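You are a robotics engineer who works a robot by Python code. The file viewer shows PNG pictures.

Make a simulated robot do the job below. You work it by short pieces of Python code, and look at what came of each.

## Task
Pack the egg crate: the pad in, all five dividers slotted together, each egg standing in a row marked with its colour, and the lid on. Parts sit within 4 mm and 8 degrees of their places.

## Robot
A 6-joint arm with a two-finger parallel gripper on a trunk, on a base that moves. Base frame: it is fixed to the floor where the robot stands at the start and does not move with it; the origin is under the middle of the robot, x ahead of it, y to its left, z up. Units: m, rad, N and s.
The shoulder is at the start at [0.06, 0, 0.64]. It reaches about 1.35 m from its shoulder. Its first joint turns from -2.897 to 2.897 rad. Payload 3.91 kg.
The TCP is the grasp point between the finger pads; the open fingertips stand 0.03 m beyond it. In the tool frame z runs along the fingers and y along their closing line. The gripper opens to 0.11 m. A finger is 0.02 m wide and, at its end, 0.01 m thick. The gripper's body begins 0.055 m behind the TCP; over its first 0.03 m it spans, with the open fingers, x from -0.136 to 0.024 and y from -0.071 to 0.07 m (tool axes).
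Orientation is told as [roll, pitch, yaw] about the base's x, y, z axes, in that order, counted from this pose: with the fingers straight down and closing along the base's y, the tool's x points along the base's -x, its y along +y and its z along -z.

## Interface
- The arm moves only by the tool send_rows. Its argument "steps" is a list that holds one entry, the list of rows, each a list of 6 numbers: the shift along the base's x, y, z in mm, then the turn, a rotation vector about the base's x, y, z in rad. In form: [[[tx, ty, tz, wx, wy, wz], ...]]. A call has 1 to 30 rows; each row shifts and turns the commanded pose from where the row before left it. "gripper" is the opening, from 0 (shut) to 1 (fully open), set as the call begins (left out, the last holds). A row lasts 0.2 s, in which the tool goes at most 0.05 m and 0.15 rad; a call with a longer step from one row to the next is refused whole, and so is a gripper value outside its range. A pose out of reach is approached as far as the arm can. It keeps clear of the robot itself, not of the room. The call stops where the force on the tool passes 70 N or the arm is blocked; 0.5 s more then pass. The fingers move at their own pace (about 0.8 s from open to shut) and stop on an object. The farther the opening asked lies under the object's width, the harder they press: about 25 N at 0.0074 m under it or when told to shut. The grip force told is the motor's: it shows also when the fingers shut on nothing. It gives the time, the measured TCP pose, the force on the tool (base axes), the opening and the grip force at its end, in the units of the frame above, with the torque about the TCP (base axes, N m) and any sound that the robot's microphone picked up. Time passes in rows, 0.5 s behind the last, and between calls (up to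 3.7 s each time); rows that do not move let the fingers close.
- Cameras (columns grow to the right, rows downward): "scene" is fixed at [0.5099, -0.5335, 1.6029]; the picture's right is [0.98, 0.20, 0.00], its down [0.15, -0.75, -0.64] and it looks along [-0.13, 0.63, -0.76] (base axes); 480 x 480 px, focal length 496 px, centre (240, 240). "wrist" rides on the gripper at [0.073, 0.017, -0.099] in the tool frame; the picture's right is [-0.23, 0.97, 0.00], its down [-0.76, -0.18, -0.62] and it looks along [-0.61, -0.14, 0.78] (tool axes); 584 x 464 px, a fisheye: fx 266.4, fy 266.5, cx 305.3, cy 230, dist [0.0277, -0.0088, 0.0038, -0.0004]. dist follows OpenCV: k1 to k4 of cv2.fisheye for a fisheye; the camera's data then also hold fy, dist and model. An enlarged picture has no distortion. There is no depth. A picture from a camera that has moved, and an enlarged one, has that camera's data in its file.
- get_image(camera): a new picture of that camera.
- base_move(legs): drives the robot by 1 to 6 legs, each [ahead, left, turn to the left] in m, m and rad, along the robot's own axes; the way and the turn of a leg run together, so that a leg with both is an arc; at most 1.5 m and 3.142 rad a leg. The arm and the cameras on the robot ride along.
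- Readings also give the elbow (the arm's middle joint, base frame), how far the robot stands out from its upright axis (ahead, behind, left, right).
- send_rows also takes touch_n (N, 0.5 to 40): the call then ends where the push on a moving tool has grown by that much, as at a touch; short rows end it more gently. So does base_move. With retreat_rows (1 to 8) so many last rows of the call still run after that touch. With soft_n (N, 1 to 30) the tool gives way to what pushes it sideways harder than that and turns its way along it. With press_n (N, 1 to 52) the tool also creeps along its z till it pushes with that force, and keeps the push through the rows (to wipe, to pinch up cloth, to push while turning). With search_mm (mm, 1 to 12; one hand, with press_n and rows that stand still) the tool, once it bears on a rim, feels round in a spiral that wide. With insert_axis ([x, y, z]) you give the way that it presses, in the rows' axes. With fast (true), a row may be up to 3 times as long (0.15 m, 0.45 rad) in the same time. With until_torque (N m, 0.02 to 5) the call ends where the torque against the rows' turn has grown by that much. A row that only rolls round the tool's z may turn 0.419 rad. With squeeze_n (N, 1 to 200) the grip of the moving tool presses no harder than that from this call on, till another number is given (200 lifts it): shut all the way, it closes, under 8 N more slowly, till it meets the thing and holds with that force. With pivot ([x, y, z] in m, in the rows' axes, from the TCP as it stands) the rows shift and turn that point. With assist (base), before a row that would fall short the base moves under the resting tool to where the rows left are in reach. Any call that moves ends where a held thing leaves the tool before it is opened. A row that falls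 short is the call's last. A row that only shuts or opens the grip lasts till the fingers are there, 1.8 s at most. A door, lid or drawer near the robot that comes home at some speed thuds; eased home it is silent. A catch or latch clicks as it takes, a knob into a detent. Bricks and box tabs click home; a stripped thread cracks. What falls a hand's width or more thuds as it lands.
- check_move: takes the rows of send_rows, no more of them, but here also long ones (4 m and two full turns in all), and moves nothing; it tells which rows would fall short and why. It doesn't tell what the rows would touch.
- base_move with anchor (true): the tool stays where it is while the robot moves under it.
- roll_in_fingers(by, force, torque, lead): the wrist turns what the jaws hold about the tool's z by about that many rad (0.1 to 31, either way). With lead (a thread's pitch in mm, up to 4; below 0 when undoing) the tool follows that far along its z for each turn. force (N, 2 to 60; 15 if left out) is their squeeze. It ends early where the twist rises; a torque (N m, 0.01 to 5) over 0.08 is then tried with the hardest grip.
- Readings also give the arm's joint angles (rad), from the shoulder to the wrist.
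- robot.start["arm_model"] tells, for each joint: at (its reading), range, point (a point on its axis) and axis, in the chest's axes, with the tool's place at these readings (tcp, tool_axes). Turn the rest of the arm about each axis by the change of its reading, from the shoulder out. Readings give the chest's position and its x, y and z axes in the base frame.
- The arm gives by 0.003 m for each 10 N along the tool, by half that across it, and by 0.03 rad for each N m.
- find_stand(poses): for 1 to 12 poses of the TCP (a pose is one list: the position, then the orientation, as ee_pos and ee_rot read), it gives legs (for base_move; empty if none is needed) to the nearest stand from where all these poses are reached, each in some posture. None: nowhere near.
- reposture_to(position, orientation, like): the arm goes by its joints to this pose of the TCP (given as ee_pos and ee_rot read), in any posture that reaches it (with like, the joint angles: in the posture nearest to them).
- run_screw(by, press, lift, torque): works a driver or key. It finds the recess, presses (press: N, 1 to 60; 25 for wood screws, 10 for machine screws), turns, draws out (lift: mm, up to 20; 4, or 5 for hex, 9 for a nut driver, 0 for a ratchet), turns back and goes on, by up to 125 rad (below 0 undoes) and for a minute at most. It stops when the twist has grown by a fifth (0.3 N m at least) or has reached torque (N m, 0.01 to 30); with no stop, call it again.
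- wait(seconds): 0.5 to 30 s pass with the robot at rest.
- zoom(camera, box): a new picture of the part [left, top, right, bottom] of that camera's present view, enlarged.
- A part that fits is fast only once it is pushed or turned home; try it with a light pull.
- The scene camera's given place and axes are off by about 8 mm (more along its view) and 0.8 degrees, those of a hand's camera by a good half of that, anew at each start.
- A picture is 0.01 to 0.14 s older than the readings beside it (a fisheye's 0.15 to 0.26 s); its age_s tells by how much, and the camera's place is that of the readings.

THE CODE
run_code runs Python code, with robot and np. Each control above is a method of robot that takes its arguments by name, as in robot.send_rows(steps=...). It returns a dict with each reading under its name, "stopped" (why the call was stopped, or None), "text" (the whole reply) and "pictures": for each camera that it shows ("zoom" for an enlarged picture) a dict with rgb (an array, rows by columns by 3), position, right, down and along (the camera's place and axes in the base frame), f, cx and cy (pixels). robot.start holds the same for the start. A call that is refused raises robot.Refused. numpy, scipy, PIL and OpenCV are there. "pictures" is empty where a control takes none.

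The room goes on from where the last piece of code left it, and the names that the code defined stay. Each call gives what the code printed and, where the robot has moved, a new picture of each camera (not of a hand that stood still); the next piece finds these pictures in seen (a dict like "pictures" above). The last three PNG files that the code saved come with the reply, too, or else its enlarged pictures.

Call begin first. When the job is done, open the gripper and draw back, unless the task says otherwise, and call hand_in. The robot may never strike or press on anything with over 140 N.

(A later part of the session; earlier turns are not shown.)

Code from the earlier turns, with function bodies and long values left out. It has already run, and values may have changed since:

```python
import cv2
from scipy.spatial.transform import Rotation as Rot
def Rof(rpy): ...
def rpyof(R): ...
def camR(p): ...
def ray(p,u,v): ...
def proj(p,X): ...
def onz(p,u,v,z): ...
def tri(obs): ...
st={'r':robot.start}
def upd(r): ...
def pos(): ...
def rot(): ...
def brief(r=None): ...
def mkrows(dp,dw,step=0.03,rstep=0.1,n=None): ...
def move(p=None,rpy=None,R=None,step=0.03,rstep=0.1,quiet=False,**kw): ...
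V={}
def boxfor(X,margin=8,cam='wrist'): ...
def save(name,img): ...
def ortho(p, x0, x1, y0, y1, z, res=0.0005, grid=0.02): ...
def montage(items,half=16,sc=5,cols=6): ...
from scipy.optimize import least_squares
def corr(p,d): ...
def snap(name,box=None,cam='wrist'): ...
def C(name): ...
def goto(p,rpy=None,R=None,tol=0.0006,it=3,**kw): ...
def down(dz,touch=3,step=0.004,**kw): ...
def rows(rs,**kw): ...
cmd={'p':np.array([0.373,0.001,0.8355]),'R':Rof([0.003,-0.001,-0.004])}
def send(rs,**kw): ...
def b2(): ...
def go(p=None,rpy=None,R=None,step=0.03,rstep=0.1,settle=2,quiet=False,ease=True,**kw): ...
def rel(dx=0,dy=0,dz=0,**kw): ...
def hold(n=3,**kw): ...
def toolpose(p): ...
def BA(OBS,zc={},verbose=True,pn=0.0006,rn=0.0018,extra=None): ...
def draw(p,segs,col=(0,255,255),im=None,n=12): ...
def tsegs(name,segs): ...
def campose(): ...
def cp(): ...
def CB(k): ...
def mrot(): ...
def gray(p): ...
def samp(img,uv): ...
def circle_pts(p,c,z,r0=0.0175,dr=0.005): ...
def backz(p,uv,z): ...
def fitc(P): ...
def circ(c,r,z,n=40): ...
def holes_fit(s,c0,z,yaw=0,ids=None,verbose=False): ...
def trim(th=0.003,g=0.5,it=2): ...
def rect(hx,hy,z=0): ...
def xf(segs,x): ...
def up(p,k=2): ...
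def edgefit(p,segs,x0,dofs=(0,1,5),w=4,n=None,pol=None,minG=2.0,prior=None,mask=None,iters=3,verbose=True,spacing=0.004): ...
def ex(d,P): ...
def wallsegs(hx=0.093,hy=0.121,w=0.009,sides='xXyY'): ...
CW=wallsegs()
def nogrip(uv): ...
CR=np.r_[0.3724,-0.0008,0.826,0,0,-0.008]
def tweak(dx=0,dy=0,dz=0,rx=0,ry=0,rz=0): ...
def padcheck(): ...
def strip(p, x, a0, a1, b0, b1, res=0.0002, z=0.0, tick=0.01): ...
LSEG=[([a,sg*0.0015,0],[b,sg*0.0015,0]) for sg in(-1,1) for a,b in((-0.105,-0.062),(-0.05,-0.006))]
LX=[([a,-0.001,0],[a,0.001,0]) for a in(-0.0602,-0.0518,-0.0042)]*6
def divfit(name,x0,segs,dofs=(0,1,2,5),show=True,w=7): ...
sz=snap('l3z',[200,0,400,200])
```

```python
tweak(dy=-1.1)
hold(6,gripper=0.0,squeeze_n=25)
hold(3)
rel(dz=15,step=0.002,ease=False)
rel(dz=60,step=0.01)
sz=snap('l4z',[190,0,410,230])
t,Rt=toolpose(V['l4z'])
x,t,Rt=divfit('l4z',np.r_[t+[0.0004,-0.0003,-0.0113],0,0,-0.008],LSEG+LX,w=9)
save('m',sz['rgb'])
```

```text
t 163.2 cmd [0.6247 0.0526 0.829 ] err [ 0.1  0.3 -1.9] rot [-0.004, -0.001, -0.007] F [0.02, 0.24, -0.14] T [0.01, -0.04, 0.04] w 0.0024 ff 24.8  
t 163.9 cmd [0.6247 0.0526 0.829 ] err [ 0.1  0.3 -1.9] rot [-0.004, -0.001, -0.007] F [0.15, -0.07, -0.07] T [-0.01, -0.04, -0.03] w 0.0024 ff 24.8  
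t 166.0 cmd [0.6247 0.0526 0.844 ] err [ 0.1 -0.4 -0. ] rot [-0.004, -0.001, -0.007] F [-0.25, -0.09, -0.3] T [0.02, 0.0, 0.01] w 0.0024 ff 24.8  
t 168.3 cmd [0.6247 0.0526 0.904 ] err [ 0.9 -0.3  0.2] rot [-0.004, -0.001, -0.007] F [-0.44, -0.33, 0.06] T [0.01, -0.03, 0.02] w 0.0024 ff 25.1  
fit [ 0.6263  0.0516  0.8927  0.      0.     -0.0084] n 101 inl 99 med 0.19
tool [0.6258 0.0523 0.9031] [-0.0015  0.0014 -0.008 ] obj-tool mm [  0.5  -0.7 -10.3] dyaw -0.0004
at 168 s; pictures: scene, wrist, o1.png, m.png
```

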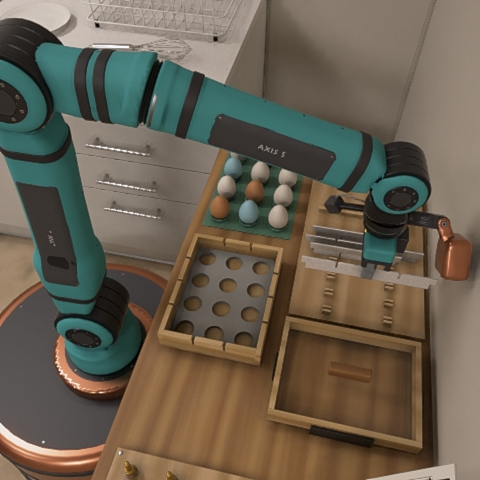

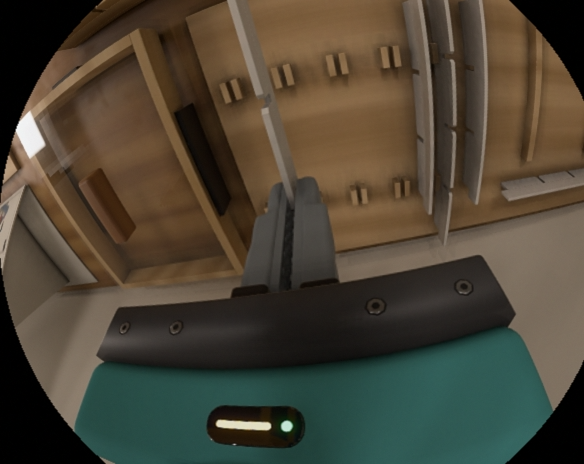

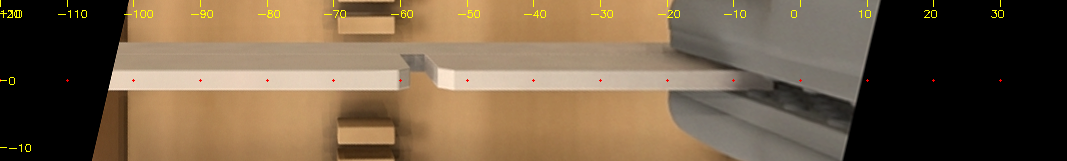

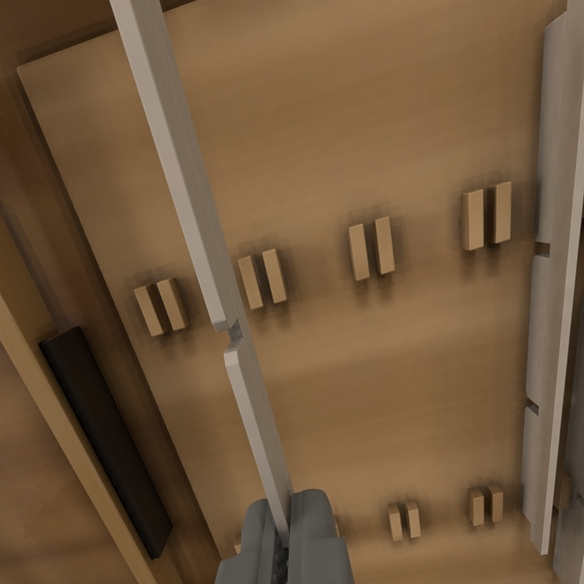

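```python
def inhand(x,t,Rt):
    return Rt.T@(x[:3]-t), Rt.T@Rot.from_euler('xyz',x[3:]).as_matrix()
IH=inhand(x,t,Rt);print(IH)
def objpose(name):
    t,Rt=toolpose(V[name]); return np.r_[t+Rt@IH[0],Rot.from_matrix(Rt@IH[1]).as_euler('xyz')]
def crpt(a,b,x=None):
    x=CR if x is None else x
    return x[:3]+Rot.from_euler('z',x[5]).apply([a,b,0])
go([0.45,0.03,0.93],step=0.025)
tg=crpt(0.028,0)
go([tg[0],tg[1],0.92],[0,0,np.pi/2-0.008],settle=3);trim()
s=snap('l5'); print(st['r']['stands out'])
xc=edgefit(s,CW,CR,dofs=range(6),mask=nogrip)
save('m',draw(up(s),xf(CW,xc)))
```

```text
(array([-0.0005, -0.0007,  0.0103]), array([[-1.    , -0.0004,  0.0014],
       [-0.0004,  1.    , -0.0015],
       [-0.0014, -0.0015, -1.    ]]))
t 170.8 cmd [0.45 0.03 0.93] err [1.  1.8 0.6] rot [-0.004, -0.001, -0.007] F [0.01, -0.17, 0.05] T [0.02, 0.0, 0.0] w 0.0024 ff 25.2  
t 175.1 cmd [ 0.4004 -0.001   0.92  ] err [0.3 0.1 1.2] rot [-0.005, -0.002, 1.558] F [0.11, -0.3, 0.1] T [0.01, -0.03, 0.01] w 0.0024 ff 25.1  
trim 2 [ 0.0013 -0.0044  0.005 ]
[0.48, 0.305, 0.305, 0.305]
fit [ 0.3713 -0.0016  0.8266 -0.0012 -0.0002 -0.0073] n 235 inl 217 med 0.24
at 177 s; pictures: scene, wrist, m.png
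```

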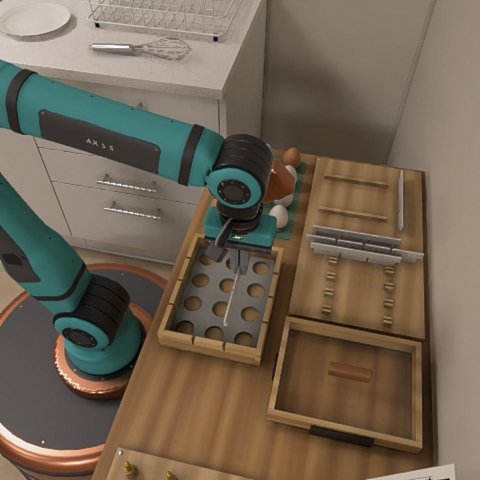

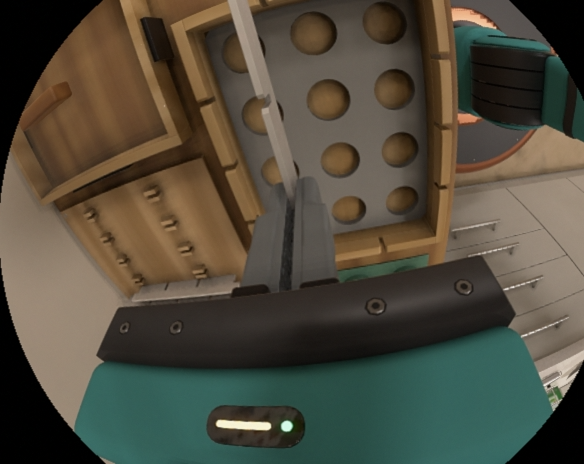

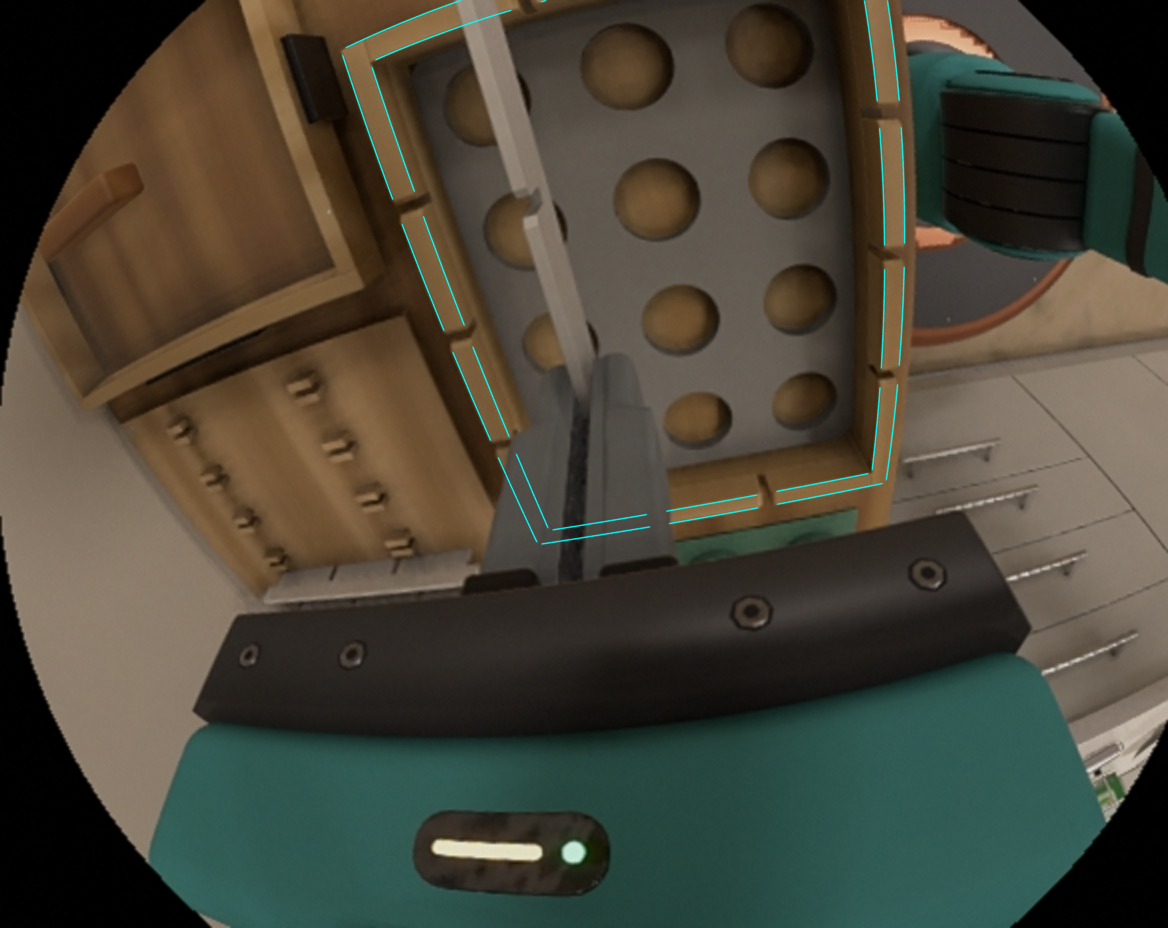

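```python
def rel_pose(xa,xb):  # pose of a in b's frame
    Rb=Rot.from_euler('xyz',xb[3:]);Ra=Rot.from_euler('xyz',xa[3:])
    return np.r_[Rb.inv().apply(xa[:3]-xb[:3]),(Rb.inv()*Ra).as_euler('xyz')]
PADall=sum([circ(((i-1)*0.056,(j-1.5)*0.056),0.018,0,24) for i in range(3) for j in range(4)],[])
sp=C('pn');xp=edgefit(sp,PADall,np.r_[0.372,-0.001,0.796,0,0,-0.005],dofs=range(6),w=3,mask=nogrip);xc0=edgefit(sp,CW,CR,dofs=range(6),mask=nogrip)
pr=rel_pose(xp,xc0);print(pr)
xp=edgefit(s,PADall,np.r_[0.371,-0.002,0.796,0,0,-0.005],dofs=range(6),w=3,mask=nogrip);pr2=rel_pose(xp,xc);print(pr2)
prm=(pr+pr2)/2;prm[3:5]=0
CWP=CW+xf(PADall,prm)
def fmask(uv):
    u,v=uv[:,0],uv[:,1]
    fing=(v>172)&(u>258-(v-180)*0.17)&(u<322+(v-180)*0.18)
    div=(v<200)&(np.abs(u-(238+v*0.28))<14)
    return nogrip(uv)&~fing&~div
def align(a,b,yaw,name='al',model=None,show=True):
    s=snap(name);xc=edgefit(s,model or CWP,CR,dofs=range(6),mask=fmask,w=6,iters=4,prior=[0.003,0.003,0.002,0.003,0.003,0.005])
    xo=objpose(name);r=rel_pose(xo,xc)
    Re=Rot.from_euler('xyz',r[3:])*Rot.from_euler('z',-yaw)
    e=np.r_[(r[:3]-[a,b,0])*1000,Re.as_rotvec()]
    print('offset mm',np.round(e[:3],2),'rot',e[3:])
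    if show: save('m',draw(up(s),xf(model or CWP,xc)+xf(LSEG,xo)))
    return e
e=align(0.028,0,np.pi/2)
go(cmd['p']+[-e[0]/1000,-e[1]/1000,-0.048],step=0.008,settle=3)
e=align(0.028,0,np.pi/2)
```

```text
fit [ 0.3718 -0.0014  0.7955  0.0024  0.0018 -0.004 ] n 266 inl 252 med 0.23
fit [ 0.3721 -0.0008  0.8258  0.0001  0.0008 -0.0073] n 275 inl 265 med 0.2
[-0.0003 -0.0006 -0.0304  0.0022  0.001   0.0033]
fit [ 0.371  -0.0021  0.796   0.0002  0.0027 -0.0038] n 252 inl 234 med 0.24
[-0.0002 -0.0005 -0.0306  0.0014  0.0029  0.0035]
fit [ 0.3713 -0.0016  0.8266 -0.001   0.0007 -0.0073] n 421 inl 414 med 0.25
offset mm [ 2.64  0.34 83.36] rot [ 0.003  -0.0029  0.0038]
t 179.0 cmd [ 0.3978 -0.0014  0.872 ] err [ 0.7 -0.3  0.5] rot [-0.005, -0.002, 1.568] F [0.34, -0.05, -0.09] T [0.02, -0.01, -0.01] w 0.0024 ff 25.2  
fit [ 0.3727 -0.0003  0.826  -0.0005  0.0011 -0.0091] n 368 inl 361 med 0.23
offset mm [-0.68  0.19 35.18] rot [ 0.0023 -0.0037  0.0039]
at 179 s; pictures: scene, wrist, m.png
```

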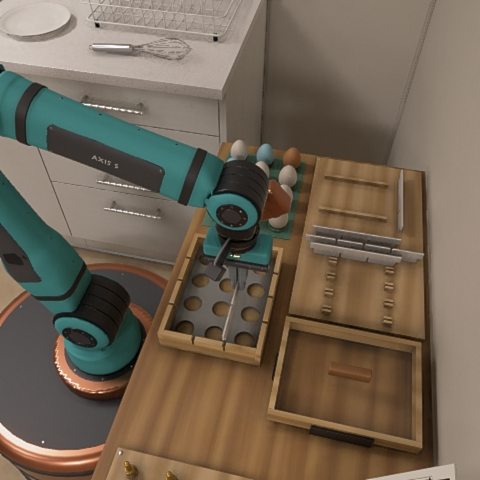

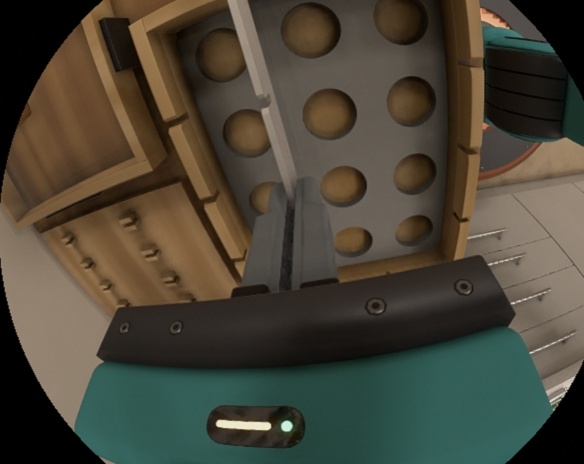

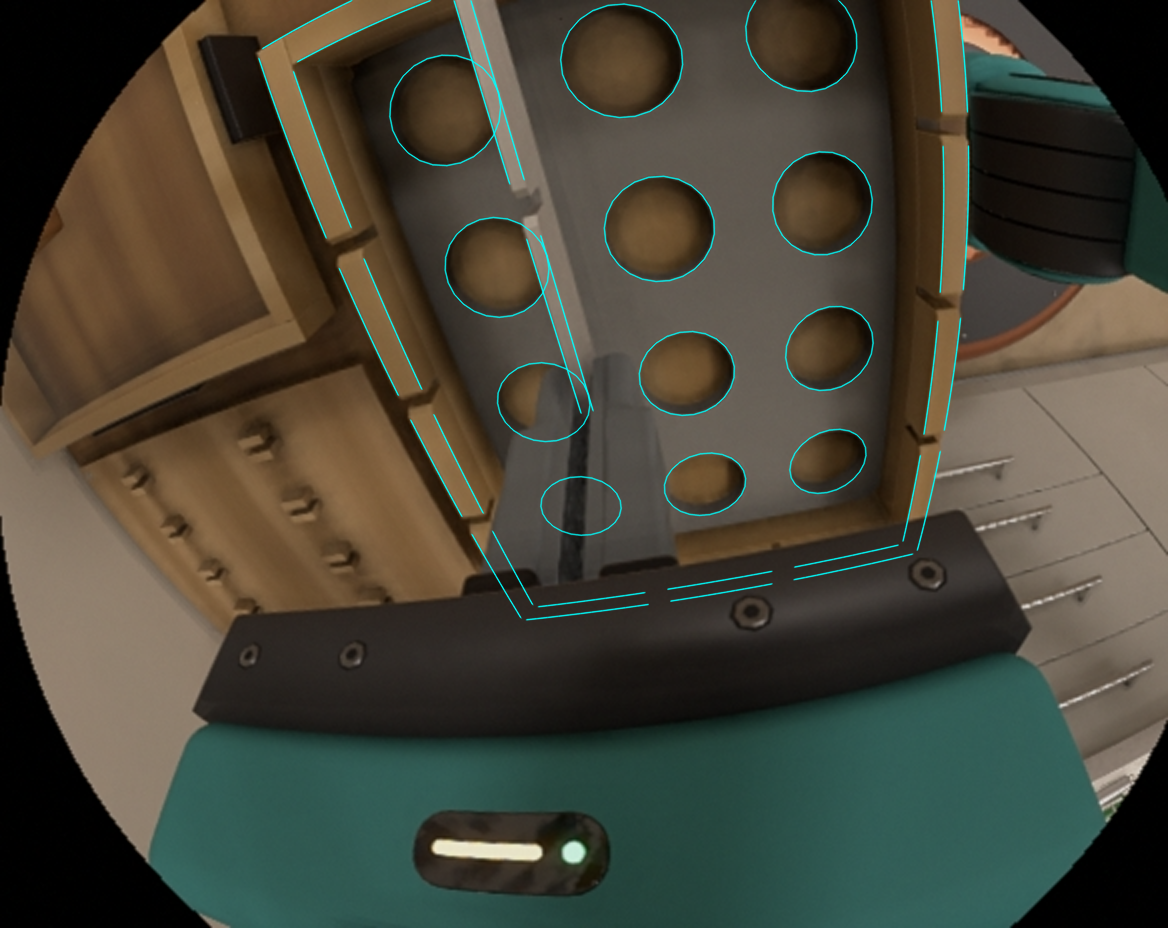

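```python
tweak(dx=0.5,dy=-0.2)
rel(dz=-16,step=0.002,touch_n=2.5,ease=False)
e=align(0.028,0,np.pi/2,show=False)
z=robot.zoom(camera='scene',box=[190,290,270,370])
```

```text
t 182.3 cmd [ 0.3983 -0.0016  0.856 ] err [0.1 2.4 1. ] rot [-0.005, -0.002, 1.568] F [0.19, -0.25, -0.09] T [-0.03, -0.02, 0.01] w 0.0024 ff 25.1  
fit [ 0.3712  0.0008  0.8256  0.0006  0.0021 -0.008 ] n 352 inl 343 med 0.25
offset mm [-0.26  1.21 20.  ] rot [ 0.0014 -0.0033  0.0037]
at 182 s; pictures: scene, wrist, 256_zoom.png
```

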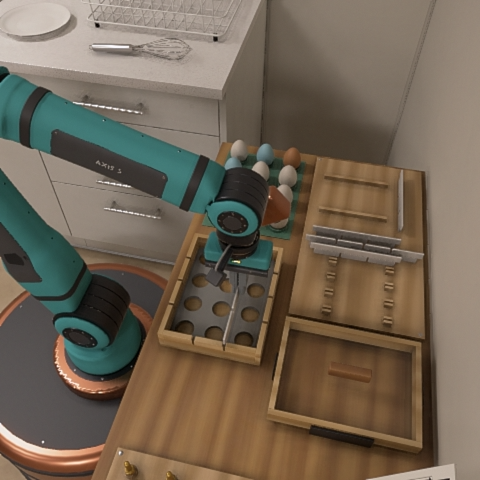

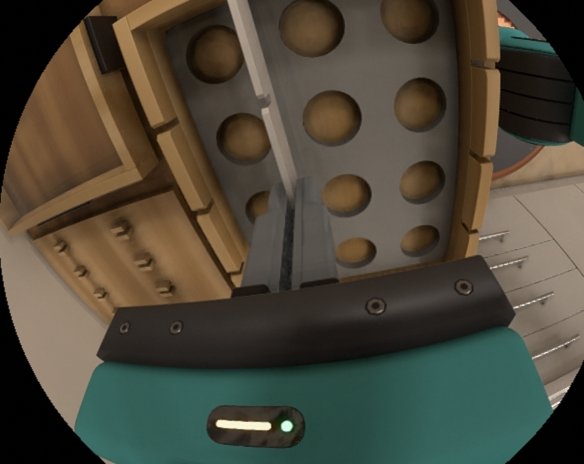

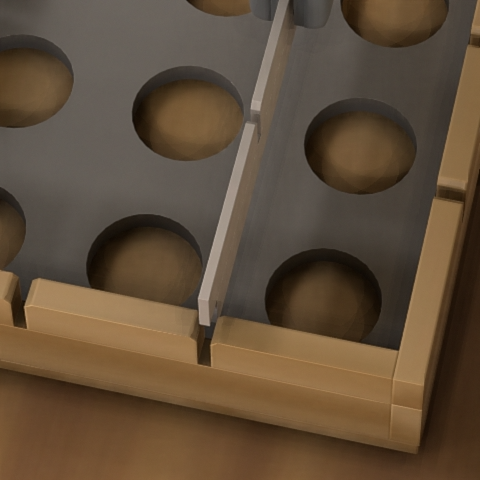

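```python
tweak(dy=-0.9)
rel(dz=-24,step=0.0015,touch_n=3,ease=False)
e=align(0.028,0,np.pi/2,show=False)
z=robot.zoom(camera='scene',box=[190,290,270,370])
```

```text
t 185.3 cmd [ 0.3983 -0.0025  0.8483] err [0.4 1.2 0. ] rot [-0.005, -0.004, 1.566] F [0.6, -0.6, 0.7] T [0.08, -0.01, -0.03] w 0.0024 ff 25.0 STOP stopped in row 8: the force on the tool changed by as much as was asked; the commanded pose now lies on the row's line, as far along as the tool got 
fit [ 0.3717 -0.0009  0.8265  0.0005  0.0012 -0.0081] n 339 inl 335 med 0.24
offset mm [-0.48 -0.19 12.33] rot [ 0.004  -0.0037  0.0029]
at 185 s; pictures: scene, wrist, 261_zoom.png
```

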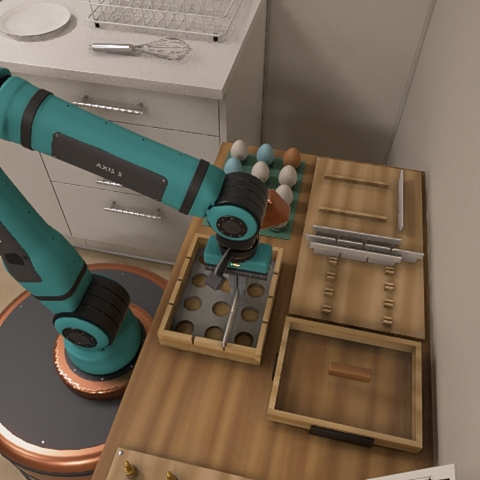

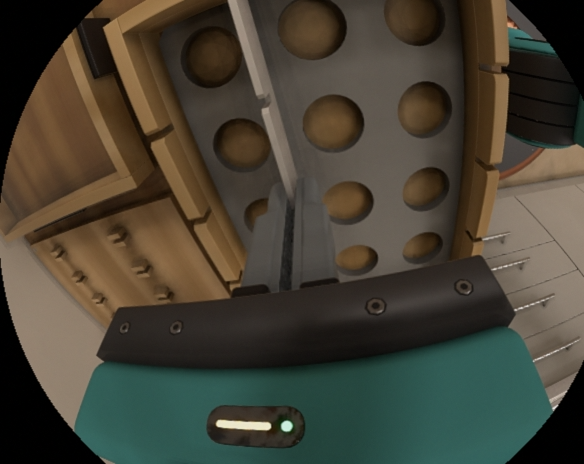

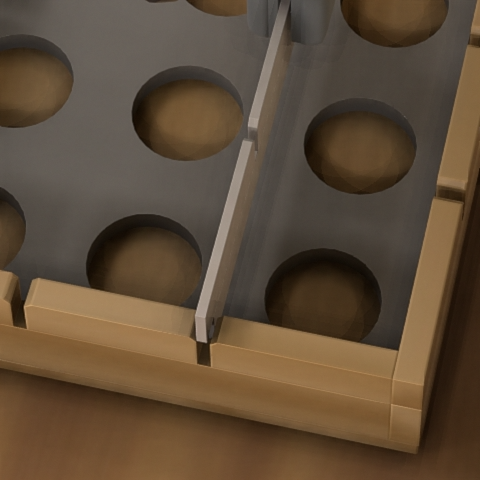

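```python
tweak(dx=0.7,dz=0.3)
hold()
rel(dz=-16,step=0.0015,touch_n=3,ease=False)
hold()
e=align(0.028,0,np.pi/2,show=False)
z=robot.zoom(camera='scene',box=[190,290,270,370])
```

```text
t 186.8 cmd [ 0.399  -0.0025  0.8486] err [ 0.   1.1 -0.2] rot [0.006, -0.001, 1.565] F [0.58, -0.24, -0.09] T [-0.01, -0.01, 0.0] w 0.0024 ff 25.3  
t 189.5 cmd [ 0.399  -0.0025  0.8355] err [0.9 1.3 0. ] rot [0.006, -0.001, 1.565] F [-0.7, -0.3, 0.6] T [-0.02, 0.02, -0.03] w 0.0024 ff 24.8 STOP stopped in row 11: the force on the tool changed by as much as was asked; the commanded pose now lies on the row's line, as far along as the tool got 
t 190.1 cmd [ 0.399  -0.0025  0.8355] err [0.9 1.3 0. ] rot [0.006, -0.001, 1.565] F [-0.12, 0.95, 0.66] T [-0.04, -0.01, -0.03] w 0.0024 ff 25.1  
fit [ 0.3731 -0.0005  0.8263  0.0006  0.0031 -0.0073] n 319 inl 309 med 0.24
offset mm [ 0.08 -0.81 -0.91] rot [0.0018 0.0031 0.003 ]
at 190 s; pictures: scene, wrist, 268_zoom.png
```

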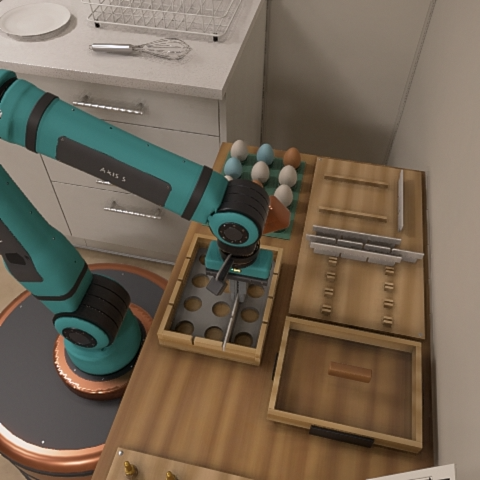

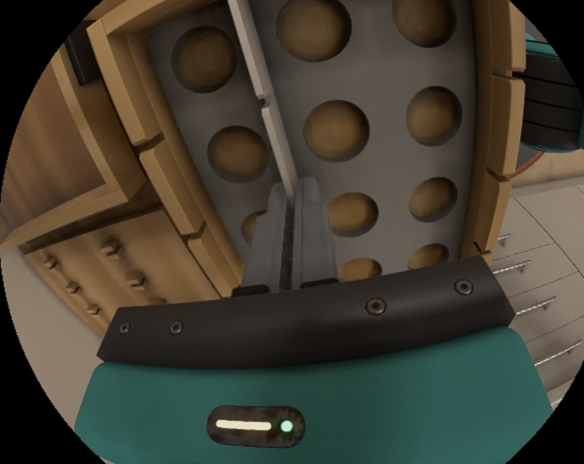

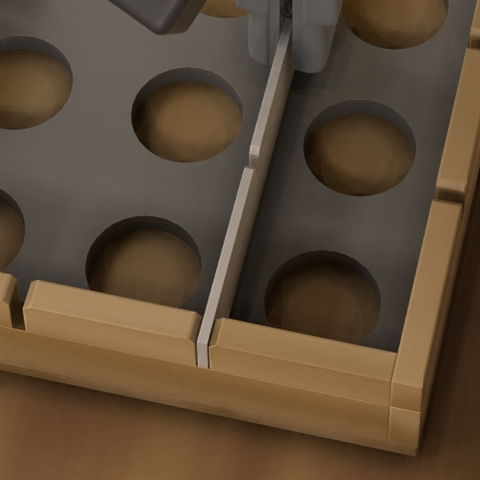

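```python
tweak(dz=0.8);tweak(dy=0.7)
e=align(0.028,0,np.pi/2,show=False)
hold(4,gripper=0.10)
rel(dz=45,step=0.006)
s=snap('a1')
xc=edgefit(s,CWP,CR,dofs=range(6),mask=fmask,w=6,iters=4,prior=[0.003,0.003,0.002,0.003,0.003,0.005])
save('o1',ortho(s,0.27,0.48,-0.13,0.13,0.826,res=0.00025))
go([0.45,0.06,0.95],[0,0,np.pi/2],step=0.02)
go([0.58,0.173,0.93],[0,0,-0.008],step=0.02,gripper=0.085)
go([0.6253,0.1732,0.865],step=0.01,settle=3);trim()
sz=snap('l6z',[200,0,400,200])
x,t,Rt=divfit('l6z',np.r_[0.6252,0.1728,0.818,0,0,-0.008],LSEG+LX,w=9)
```

```text
fit [ 0.3727 -0.0006  0.826   0.0006  0.0027 -0.0095] n 324 inl 316 med 0.24
offset mm [ 0.57 -0.03  0.02] rot [0.0023 0.0041 0.0037]
t 193.1 cmd [ 0.399  -0.0018  0.8363] err [0.6 1.  0.6] rot [-0.002, -0.003, 1.566] F [0.16, 0.24, -0.06] T [-0.01, 0.0, -0.01] w 0.0113 ff 0.1  
t 195.6 cmd [ 0.399  -0.0018  0.8813] err [0.5 1.2 1.1] rot [-0.002, -0.003, 1.566] F [-0.05, -0.3, 0.03] T [-0.01, 0.0, 0.03] w 0.0113 ff 0.0  
fit [ 0.3716 -0.0021  0.8258  0.0004  0.0052 -0.0066] n 367 inl 363 med 0.24
t 197.7 cmd [0.45 0.06 0.95] err [0.1 2.1 0.1] rot [-0.002, -0.002, 1.574] F [0.22, 0.48, 0.42] T [0.0, 0.01, 0.01] w 0.0113 ff 0.1  
t 201.8 cmd [0.58  0.173 0.93 ] err [-0.9  2.   1.2] rot [0.0, 0.001, -0.004] F [0.18, 0.41, 0.3] T [0.0, -0.01, -0.03] w 0.0087 ff 0.0  
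t 204.5 cmd [0.6253 0.1732 0.865 ] err [-0.3  2.   1.5] rot [0.0, 0.001, -0.002] F [0.02, -0.18, 0.16] T [-0.03, -0.01, 0.01] w 0.0087 ff 0.1  
trim 2 [-0.0015  0.0024 -0.0052]
fit [ 0.6244  0.1713  0.8184  0.      0.     -0.0093] n 92 inl 92 med 0.01
tool [0.6261 0.175  0.8663] [-0.0011  0.0017 -0.0134] obj-tool mm [ -1.7  -3.8 -47.9] dyaw 0.004
at 206 s; pictures: scene, wrist, o1.png
```

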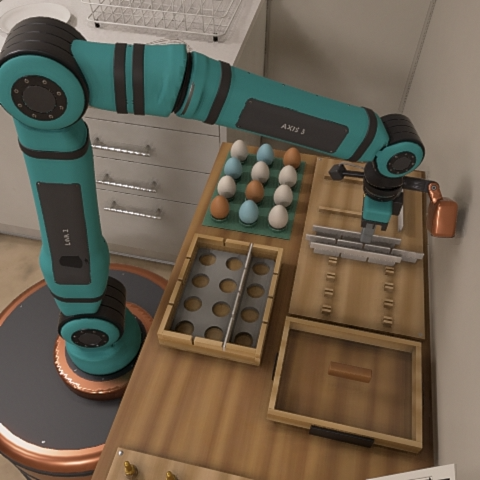

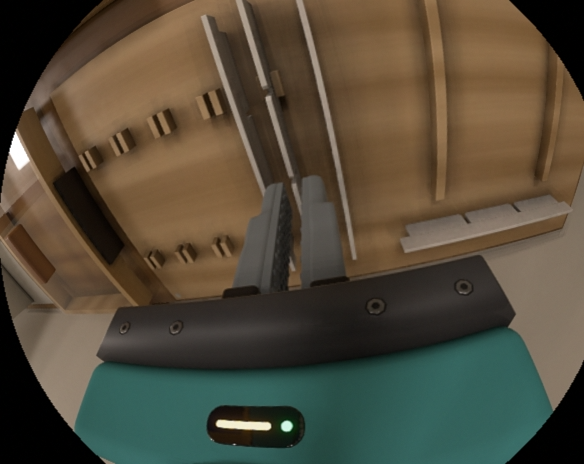

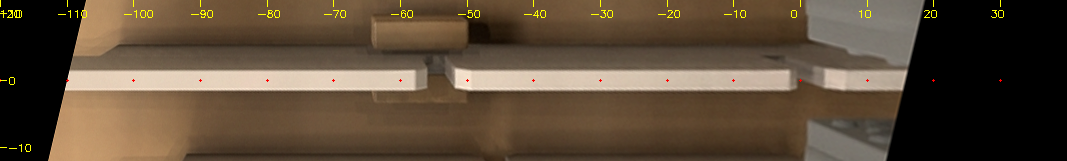

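```python
tweak(dx=0.3,dy=-3.0)
rel(dz=-13,step=0.004)
sz=snap('l7z',[200,0,400,200])
t,Rt=toolpose(V['l7z'])
x,t,Rt=divfit('l7z',np.r_[t[0],t[1]-0.0007,0.818,0,0,-0.008],LSEG+LX,w=9)
save('o2',strip(sz,x,-0.12,0.04,-0.035,0.04,res=0.00015))
```

```text
t 208.5 cmd [0.6256 0.1702 0.852 ] err [0.3 0.8 0.6] rot [0.0, -0.005, -0.013] F [-0.32, 0.1, 0.18] T [0.0, -0.02, 0.01] w 0.0087 ff 0.0  
fit [ 0.6311  0.164   0.7783  0.      0.     -0.0082] n 78 inl 58 med 0.03
tool [0.6265 0.1708 0.8516] [ 0.0003 -0.0049 -0.0119] obj-tool mm [  4.7  -6.7 -73.4] dyaw 0.0037
at 209 s; pictures: scene, wrist, o1.png, o2.png
```

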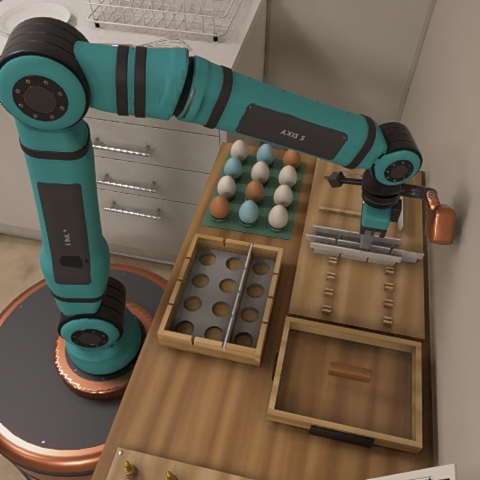

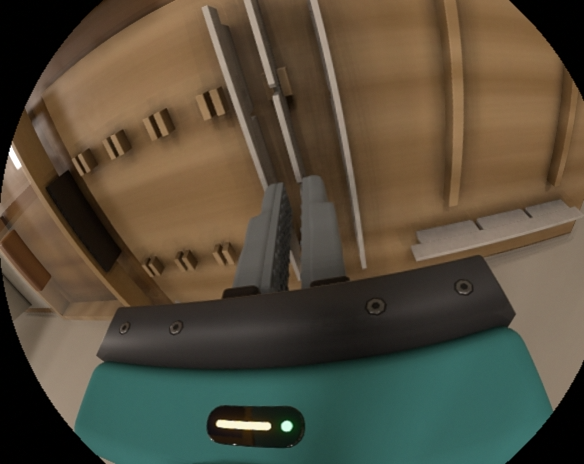

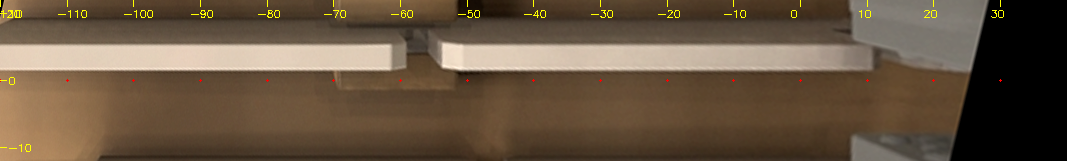

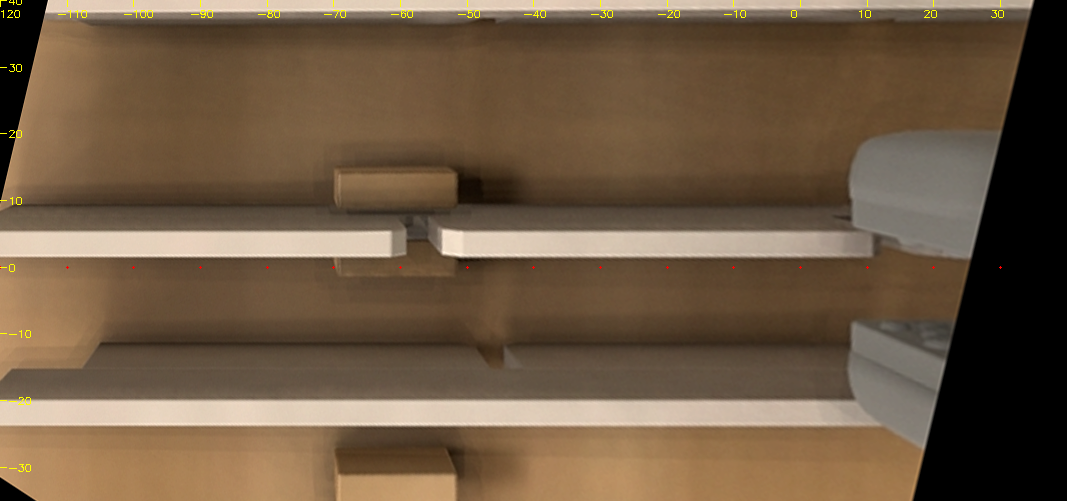

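```python
def rawstrip(p,x,A,B):
    A_,B_=np.meshgrid(A,B)
    P=Rot.from_euler('xyz',x[3:6]).apply(np.c_[A_.ravel(),B_.ravel(),np.zeros(A_.size)])+x[:3]
    uv=proj(p,P); I=samp(p['rgb'].astype(np.float32),uv.reshape(*A_.shape,2))
    return I
def band(p,x0,a0=-0.1,a1=-0.012,hw=0.007):
    x=np.array(x0,float)
    for it in range(2):
        A=np.arange(a0,a1,0.001);B=np.arange(-hw,hw,0.00005)
        I=rawstrip(p,x,A,B);S=I[...,2]
        from scipy.ndimage import gaussian_filter1d
        G=gaussian_filter1d(S,3,axis=0,order=1);k=60
        sc=np.sqrt(np.maximum(G[:-k],0)*np.maximum(-G[k:],0));j=sc.argmax(0);q=sc.max(0)
        b=B[j]+0.0015;ok=(q>0.35*np.median(q))&(I.min((0,2))>3)
        r=least_squares(lambda c:(c[0]+c[1]*A[ok]-b[ok]),[np.median(b[ok]),0],loss='cauchy',f_scale=0.0002)
        x[:3]+=Rot.from_euler('z',x[5]).apply([0,r.x[0],0]);x[5]+=r.x[1]
        hw=0.004
    print('band n',ok.sum(),'med',round(np.median(np.abs(r.fun))*1000,3))
    return x
def slotx(p,x):
    A=np.arange(-0.068,-0.044,0.00005);B=np.arange(-0.001,0.0,0.0002)
    S=rawstrip(p,x,A,B)[...,2].mean(0)
    top=np.median(S[:80]); j=np.where(S<top*0.62)[0]
    return A[j[0]]
def divfit2(name,z=None,dz=None,long=True,a0=-0.1,a1=-0.012,show=True):
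    s=C(name);t,Rt=toolpose(V[name]);yaw=rpyof(Rt)[2]
    x=band(s,np.r_[t[0],t[1],z if z is not None else t[2]+dz,0,0,yaw],a0,a1)
    if long:
        d=slotx(s,x)+0.0585;x[:3]+=Rot.from_euler('z',x[5]).apply([d,0,0])
    if show: save('o1',strip(s,x,-0.12,0.04,-0.025,0.025,res=0.00015))
    print('tool',t,rpyof(Rt),'obj',x,'obj-tool mm',np.round((x[:3]-t)*1000,1),'dyaw',round(x[5]-yaw,4))
    return x,t,Rt
x,t,Rt=divfit2('l4z',dz=-0.0103)
x,t,Rt=divfit2('l7z',z=0.8175)
```

```text
band n 83 med 0.0
tool [0.6258 0.0523 0.9031] [-0.0015  0.0014 -0.008 ] obj [ 0.626   0.0516  0.8928  0.      0.     -0.009 ] obj-tool mm [  0.1  -0.7 -10.3] dyaw -0.0011
band n 85 med 0.0
tool [0.6265 0.1708 0.8516] [ 0.0003 -0.0049 -0.0119] obj [ 0.6248  0.1729  0.8175  0.      0.     -0.0086] obj-tool mm [ -1.7   2.2 -34.1] dyaw 0.0033
at 209 s; pictures: o1.png
```

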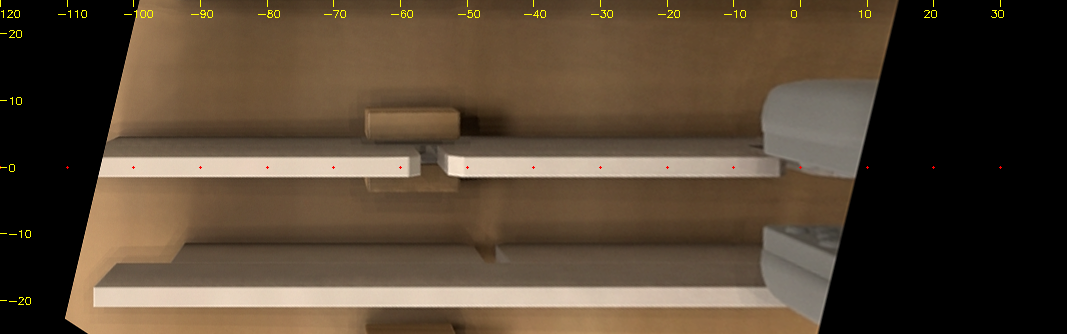

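```python
BIAS=-0.7
def look(long=True,z=0.8175,**kw):
    snap('dz',[200,0,400,200]); x,t,Rt=divfit2('dz',z=z,long=long,**kw)
    d=Rt.T@(x[:3]-t)*1000; d[1]-=BIAS
    w=Rt@np.array([d[0],d[1],0]); print('   need move',np.round(w[:2],1)); return w[:2],x,t,Rt
w,x,t,Rt=look()
tweak(dx=w[0]*0.7,dy=w[1]*0.5)
w,x,t,Rt=look()
```

```text
band n 83 med 0.0
tool [0.6265 0.1708 0.8516] [ 0.0003 -0.0049 -0.0119] obj [ 0.6248  0.1729  0.8175  0.      0.     -0.0085] obj-tool mm [ -1.7   2.2 -34.1] dyaw 0.0034
   need move [-1.8  2.9]
band n 83 med 0.0
tool [0.6249 0.1716 0.8521] [-0.001  -0.0044 -0.0113] obj [ 0.6243  0.1715  0.8175  0.      0.     -0.0079] obj-tool mm [ -0.6  -0.1 -34.6] dyaw 0.0034
   need move [-0.7  0.6]
at 209 s; pictures: scene, wrist, o1.png
```

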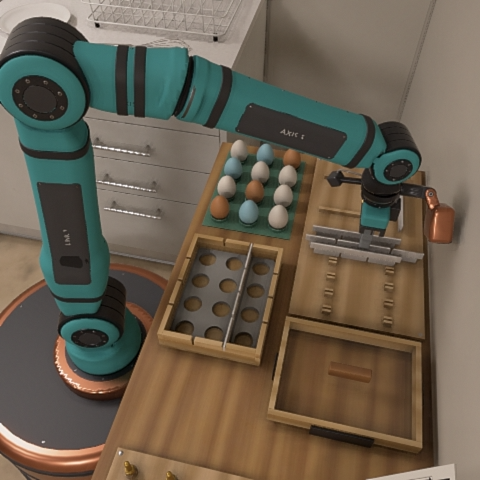

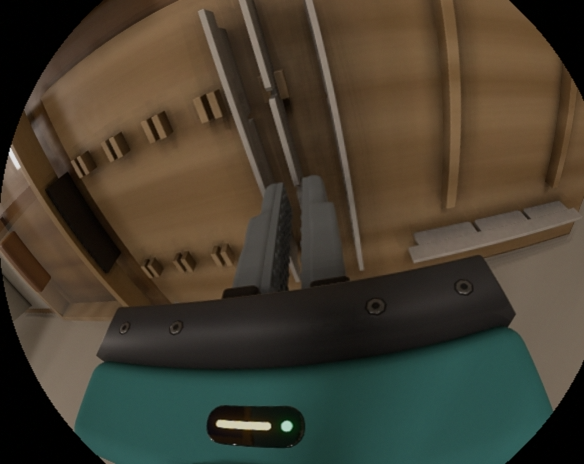

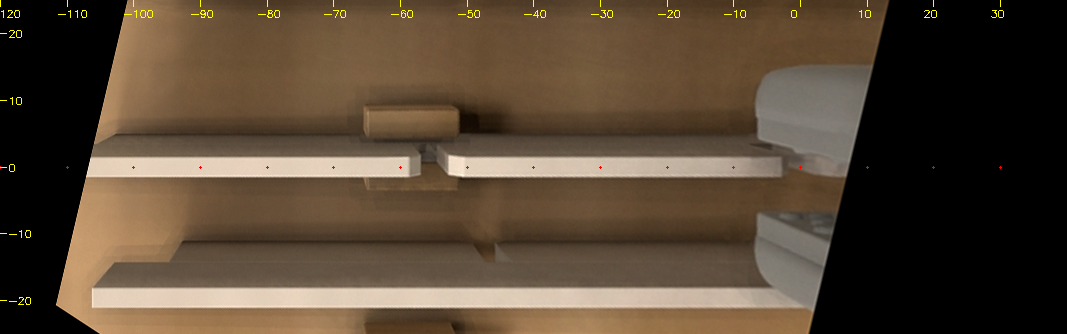

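```python
rel(dy=0.3,dz=-7,step=0.002,touch_n=2,ease=False)
w,x,t,Rt=look()
if abs(w[1])<1.3:
    rel(dy=w[1]*0.4,dz=-8,step=0.002,touch_n=2,ease=False)
    w,x,t,Rt=look(a1=-0.018)
    if abs(w[1])<1.3:
        rel(dy=w[1]*0.4,dz=-8,step=0.002,touch_n=2,ease=False)
        w,x,t,Rt=look(a1=-0.022)
```

```text
t 210.8 cmd [0.6243 0.1719 0.845 ] err [-0.5  2.3  1.7] rot [0.0, -0.005, -0.013] F [-0.13, 0.0, 0.21] T [0.0, -0.01, -0.01] w 0.0087 ff 0.1  
band n 83 med 0.0
tool [0.6236 0.1732 0.8452] [ 0.0002 -0.002  -0.0126] obj [ 0.6243  0.1724  0.8175  0.      0.     -0.0087] obj-tool mm [  0.7  -0.8 -27.7] dyaw 0.004
   need move [ 0.6 -0.1]
t 212.4 cmd [0.6243 0.1719 0.837 ] err [-0.4  1.2 -0.3] rot [0.0, -0.005, -0.013] F [0.05, 0.04, -0.04] T [0.0, 0.01, -0.03] w 0.0087 ff 0.0  
band n 77 med 0.0
tool [0.6237 0.1725 0.8362] [-0.0012 -0.0026 -0.0117] obj [ 0.6236  0.1718  0.8175  0.      0.     -0.008 ] obj-tool mm [ -0.   -0.7 -18.7] dyaw 0.0038
   need move [-0. -0.]
t 214.0 cmd [0.6243 0.1719 0.829 ] err [-0.7  2.   0.3] rot [0.0, -0.005, -0.013] F [0.2, 0.2, 0.05] T [0.02, -0.02, 0.0] w 0.0087 ff 0.1  
band n 75 med 0.0
tool [0.6231 0.1733 0.8292] [-0.0002 -0.0024 -0.0123] obj [ 0.6239  0.172   0.8175  0.      0.     -0.0083] obj-tool mm [  0.8  -1.3 -11.7] dyaw 0.004
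   need move [ 0.8 -0.6]
at 214 s; pictures: scene, wrist, o1.png
```

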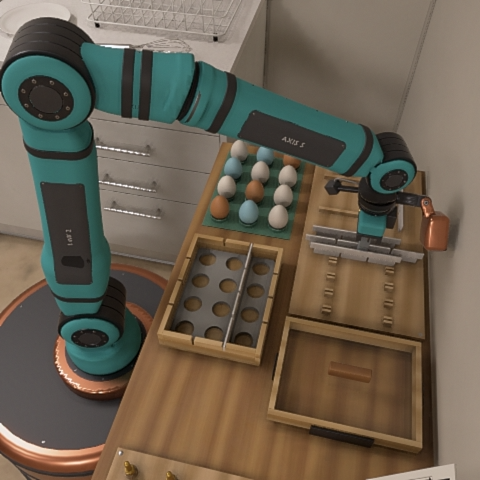

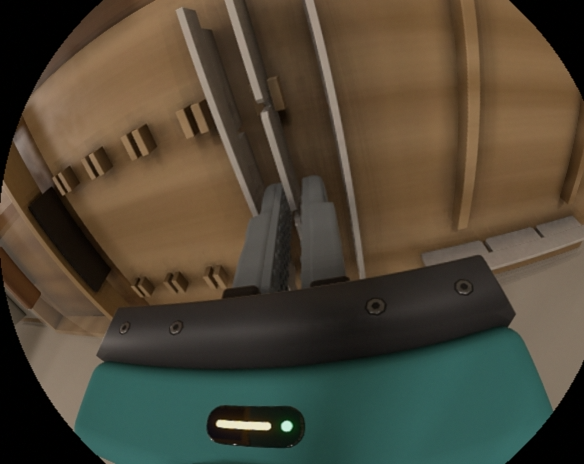

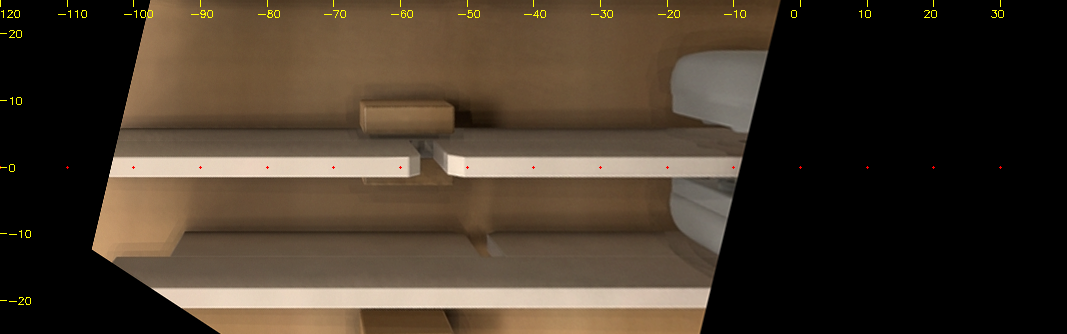

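```python
hold(5,gripper=0.0,squeeze_n=25)
hold(3)
rel(dz=36,step=0.002,ease=False)
rel(dz=45,step=0.01)
sz=snap('l8z',[190,0,410,230])
x,t,Rt=divfit2('l8z',dz=-0.0112,a1=-0.022)
save('o2',strip(sz,x,-0.08,-0.03,-0.008,0.008,res=0.00005,tick=0.002))
```

```text
t 215.8 cmd [0.6243 0.1719 0.829 ] err [0.5 3.4 0. ] rot [-0.002, -0.003, -0.011] F [-0.21, -0.91, 0.17] T [-0.03, -0.04, 0.04] w 0.0022 ff 25.1  
t 216.5 cmd [0.6243 0.1719 0.829 ] err [0.5 3.4 0. ] rot [-0.002, -0.003, -0.011] F [0.04, -2.03, -0.1] T [-0.04, -0.02, 0.04] w 0.0022 ff 25.0  
t 220.8 cmd [0.6243 0.1719 0.865 ] err [ 0.2  1.8 -0.2] rot [0.0, -0.003, -0.013] F [-0.12, -0.12, -0.33] T [0.0, 0.03, 0.01] w 0.0022 ff 24.9  
t 222.7 cmd [0.6243 0.1719 0.91  ] err [ 0.9  2.  -0.1] rot [-0.002, -0.003, -0.013] F [0.35, 0.0, 0.16] T [0.01, 0.03, -0.01] w 0.0022 ff 25.1  
band n 75 med 0.0
tool [0.625  0.1738 0.9109] [-0.002  -0.003  -0.0113] obj [ 0.6253  0.1732  0.8997  0.      0.     -0.0111] obj-tool mm [  0.3  -0.5 -11.2] dyaw 0.0002
at 223 s; pictures: scene, wrist, o1.png, o2.png
```

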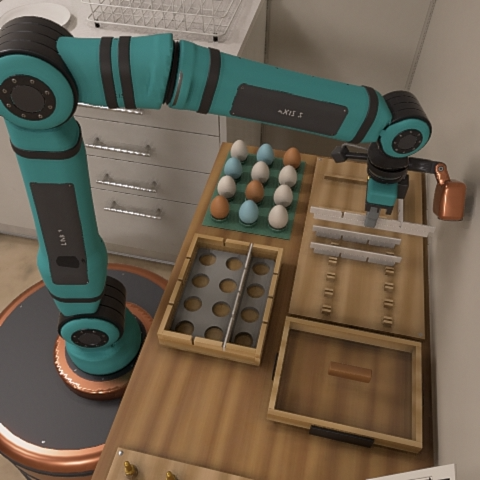

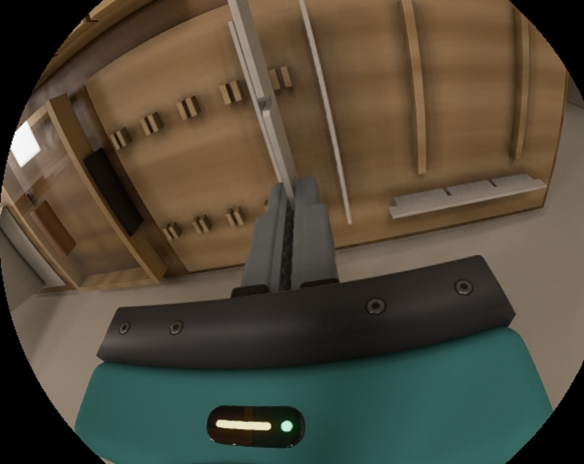

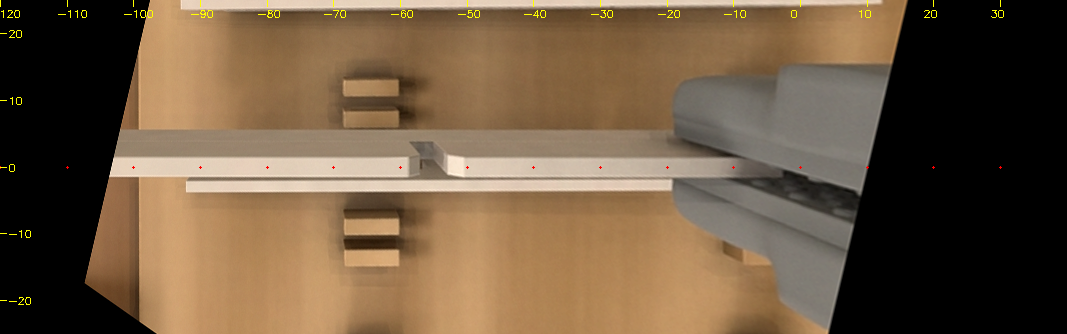

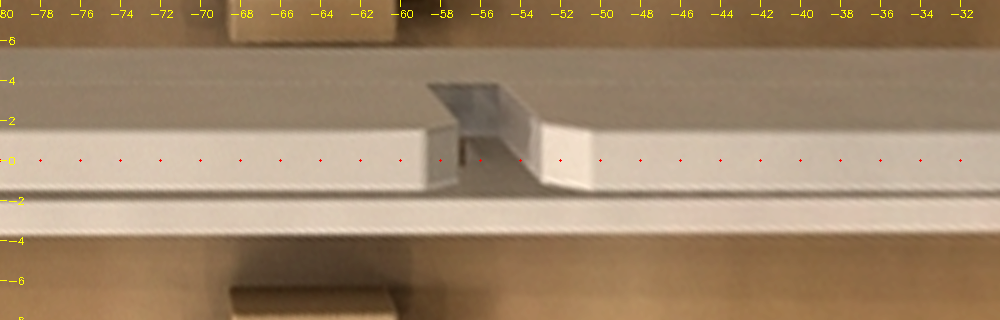

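```python
x[:3]+=Rot.from_euler('z',x[5]).apply([0.0015,0,0]); IH=inhand(x,t,Rt)
CR=np.r_[0.3718,-0.0015,0.826,0,0,-0.0075]
go([0.45,0.10,0.94],step=0.025)
tg=crpt(-0.028,0)
go([tg[0]-0.0015,tg[1]-0.003,0.92],[0,0,np.pi/2-0.008],settle=3);trim()
go([cmd['p'][0],cmd['p'][1],0.876],step=0.008,settle=3)
e=align(-0.028,0,np.pi/2)
```

```text
t 225.3 cmd [0.45 0.1  0.94] err [0.8 1.5 0.1] rot [0.0, -0.003, -0.013] F [-0.17, -0.52, -0.58] T [-0.01, 0.0, -0.03] w 0.0022 ff 24.8  
t 229.7 cmd [ 0.3423 -0.0043  0.92  ] err [1.3 1.  2.7] rot [0.002, -0.006, 1.555] F [-0.16, -0.22, 0.12] T [0.01, 0.04, -0.01] w 0.0022 ff 25.0  
trim 2 [-0.0045 -0.0004  0.0009]
t 233.4 cmd [ 0.3423 -0.0043  0.876 ] err [1.1 1.3 3.7] rot [0.001, 0.004, 1.564] F [0.05, -0.05, -0.36] T [0.01, 0.0, -0.01] w 0.0022 ff 24.7  
fit [ 0.3733 -0.0008  0.8262  0.0012  0.0012 -0.0081] n 389 inl 372 med 0.24
offset mm [-0.19 -0.53 41.6 ] rot [-0.008   0.0006  0.0027]
at 233 s; pictures: scene, wrist, m.png
```

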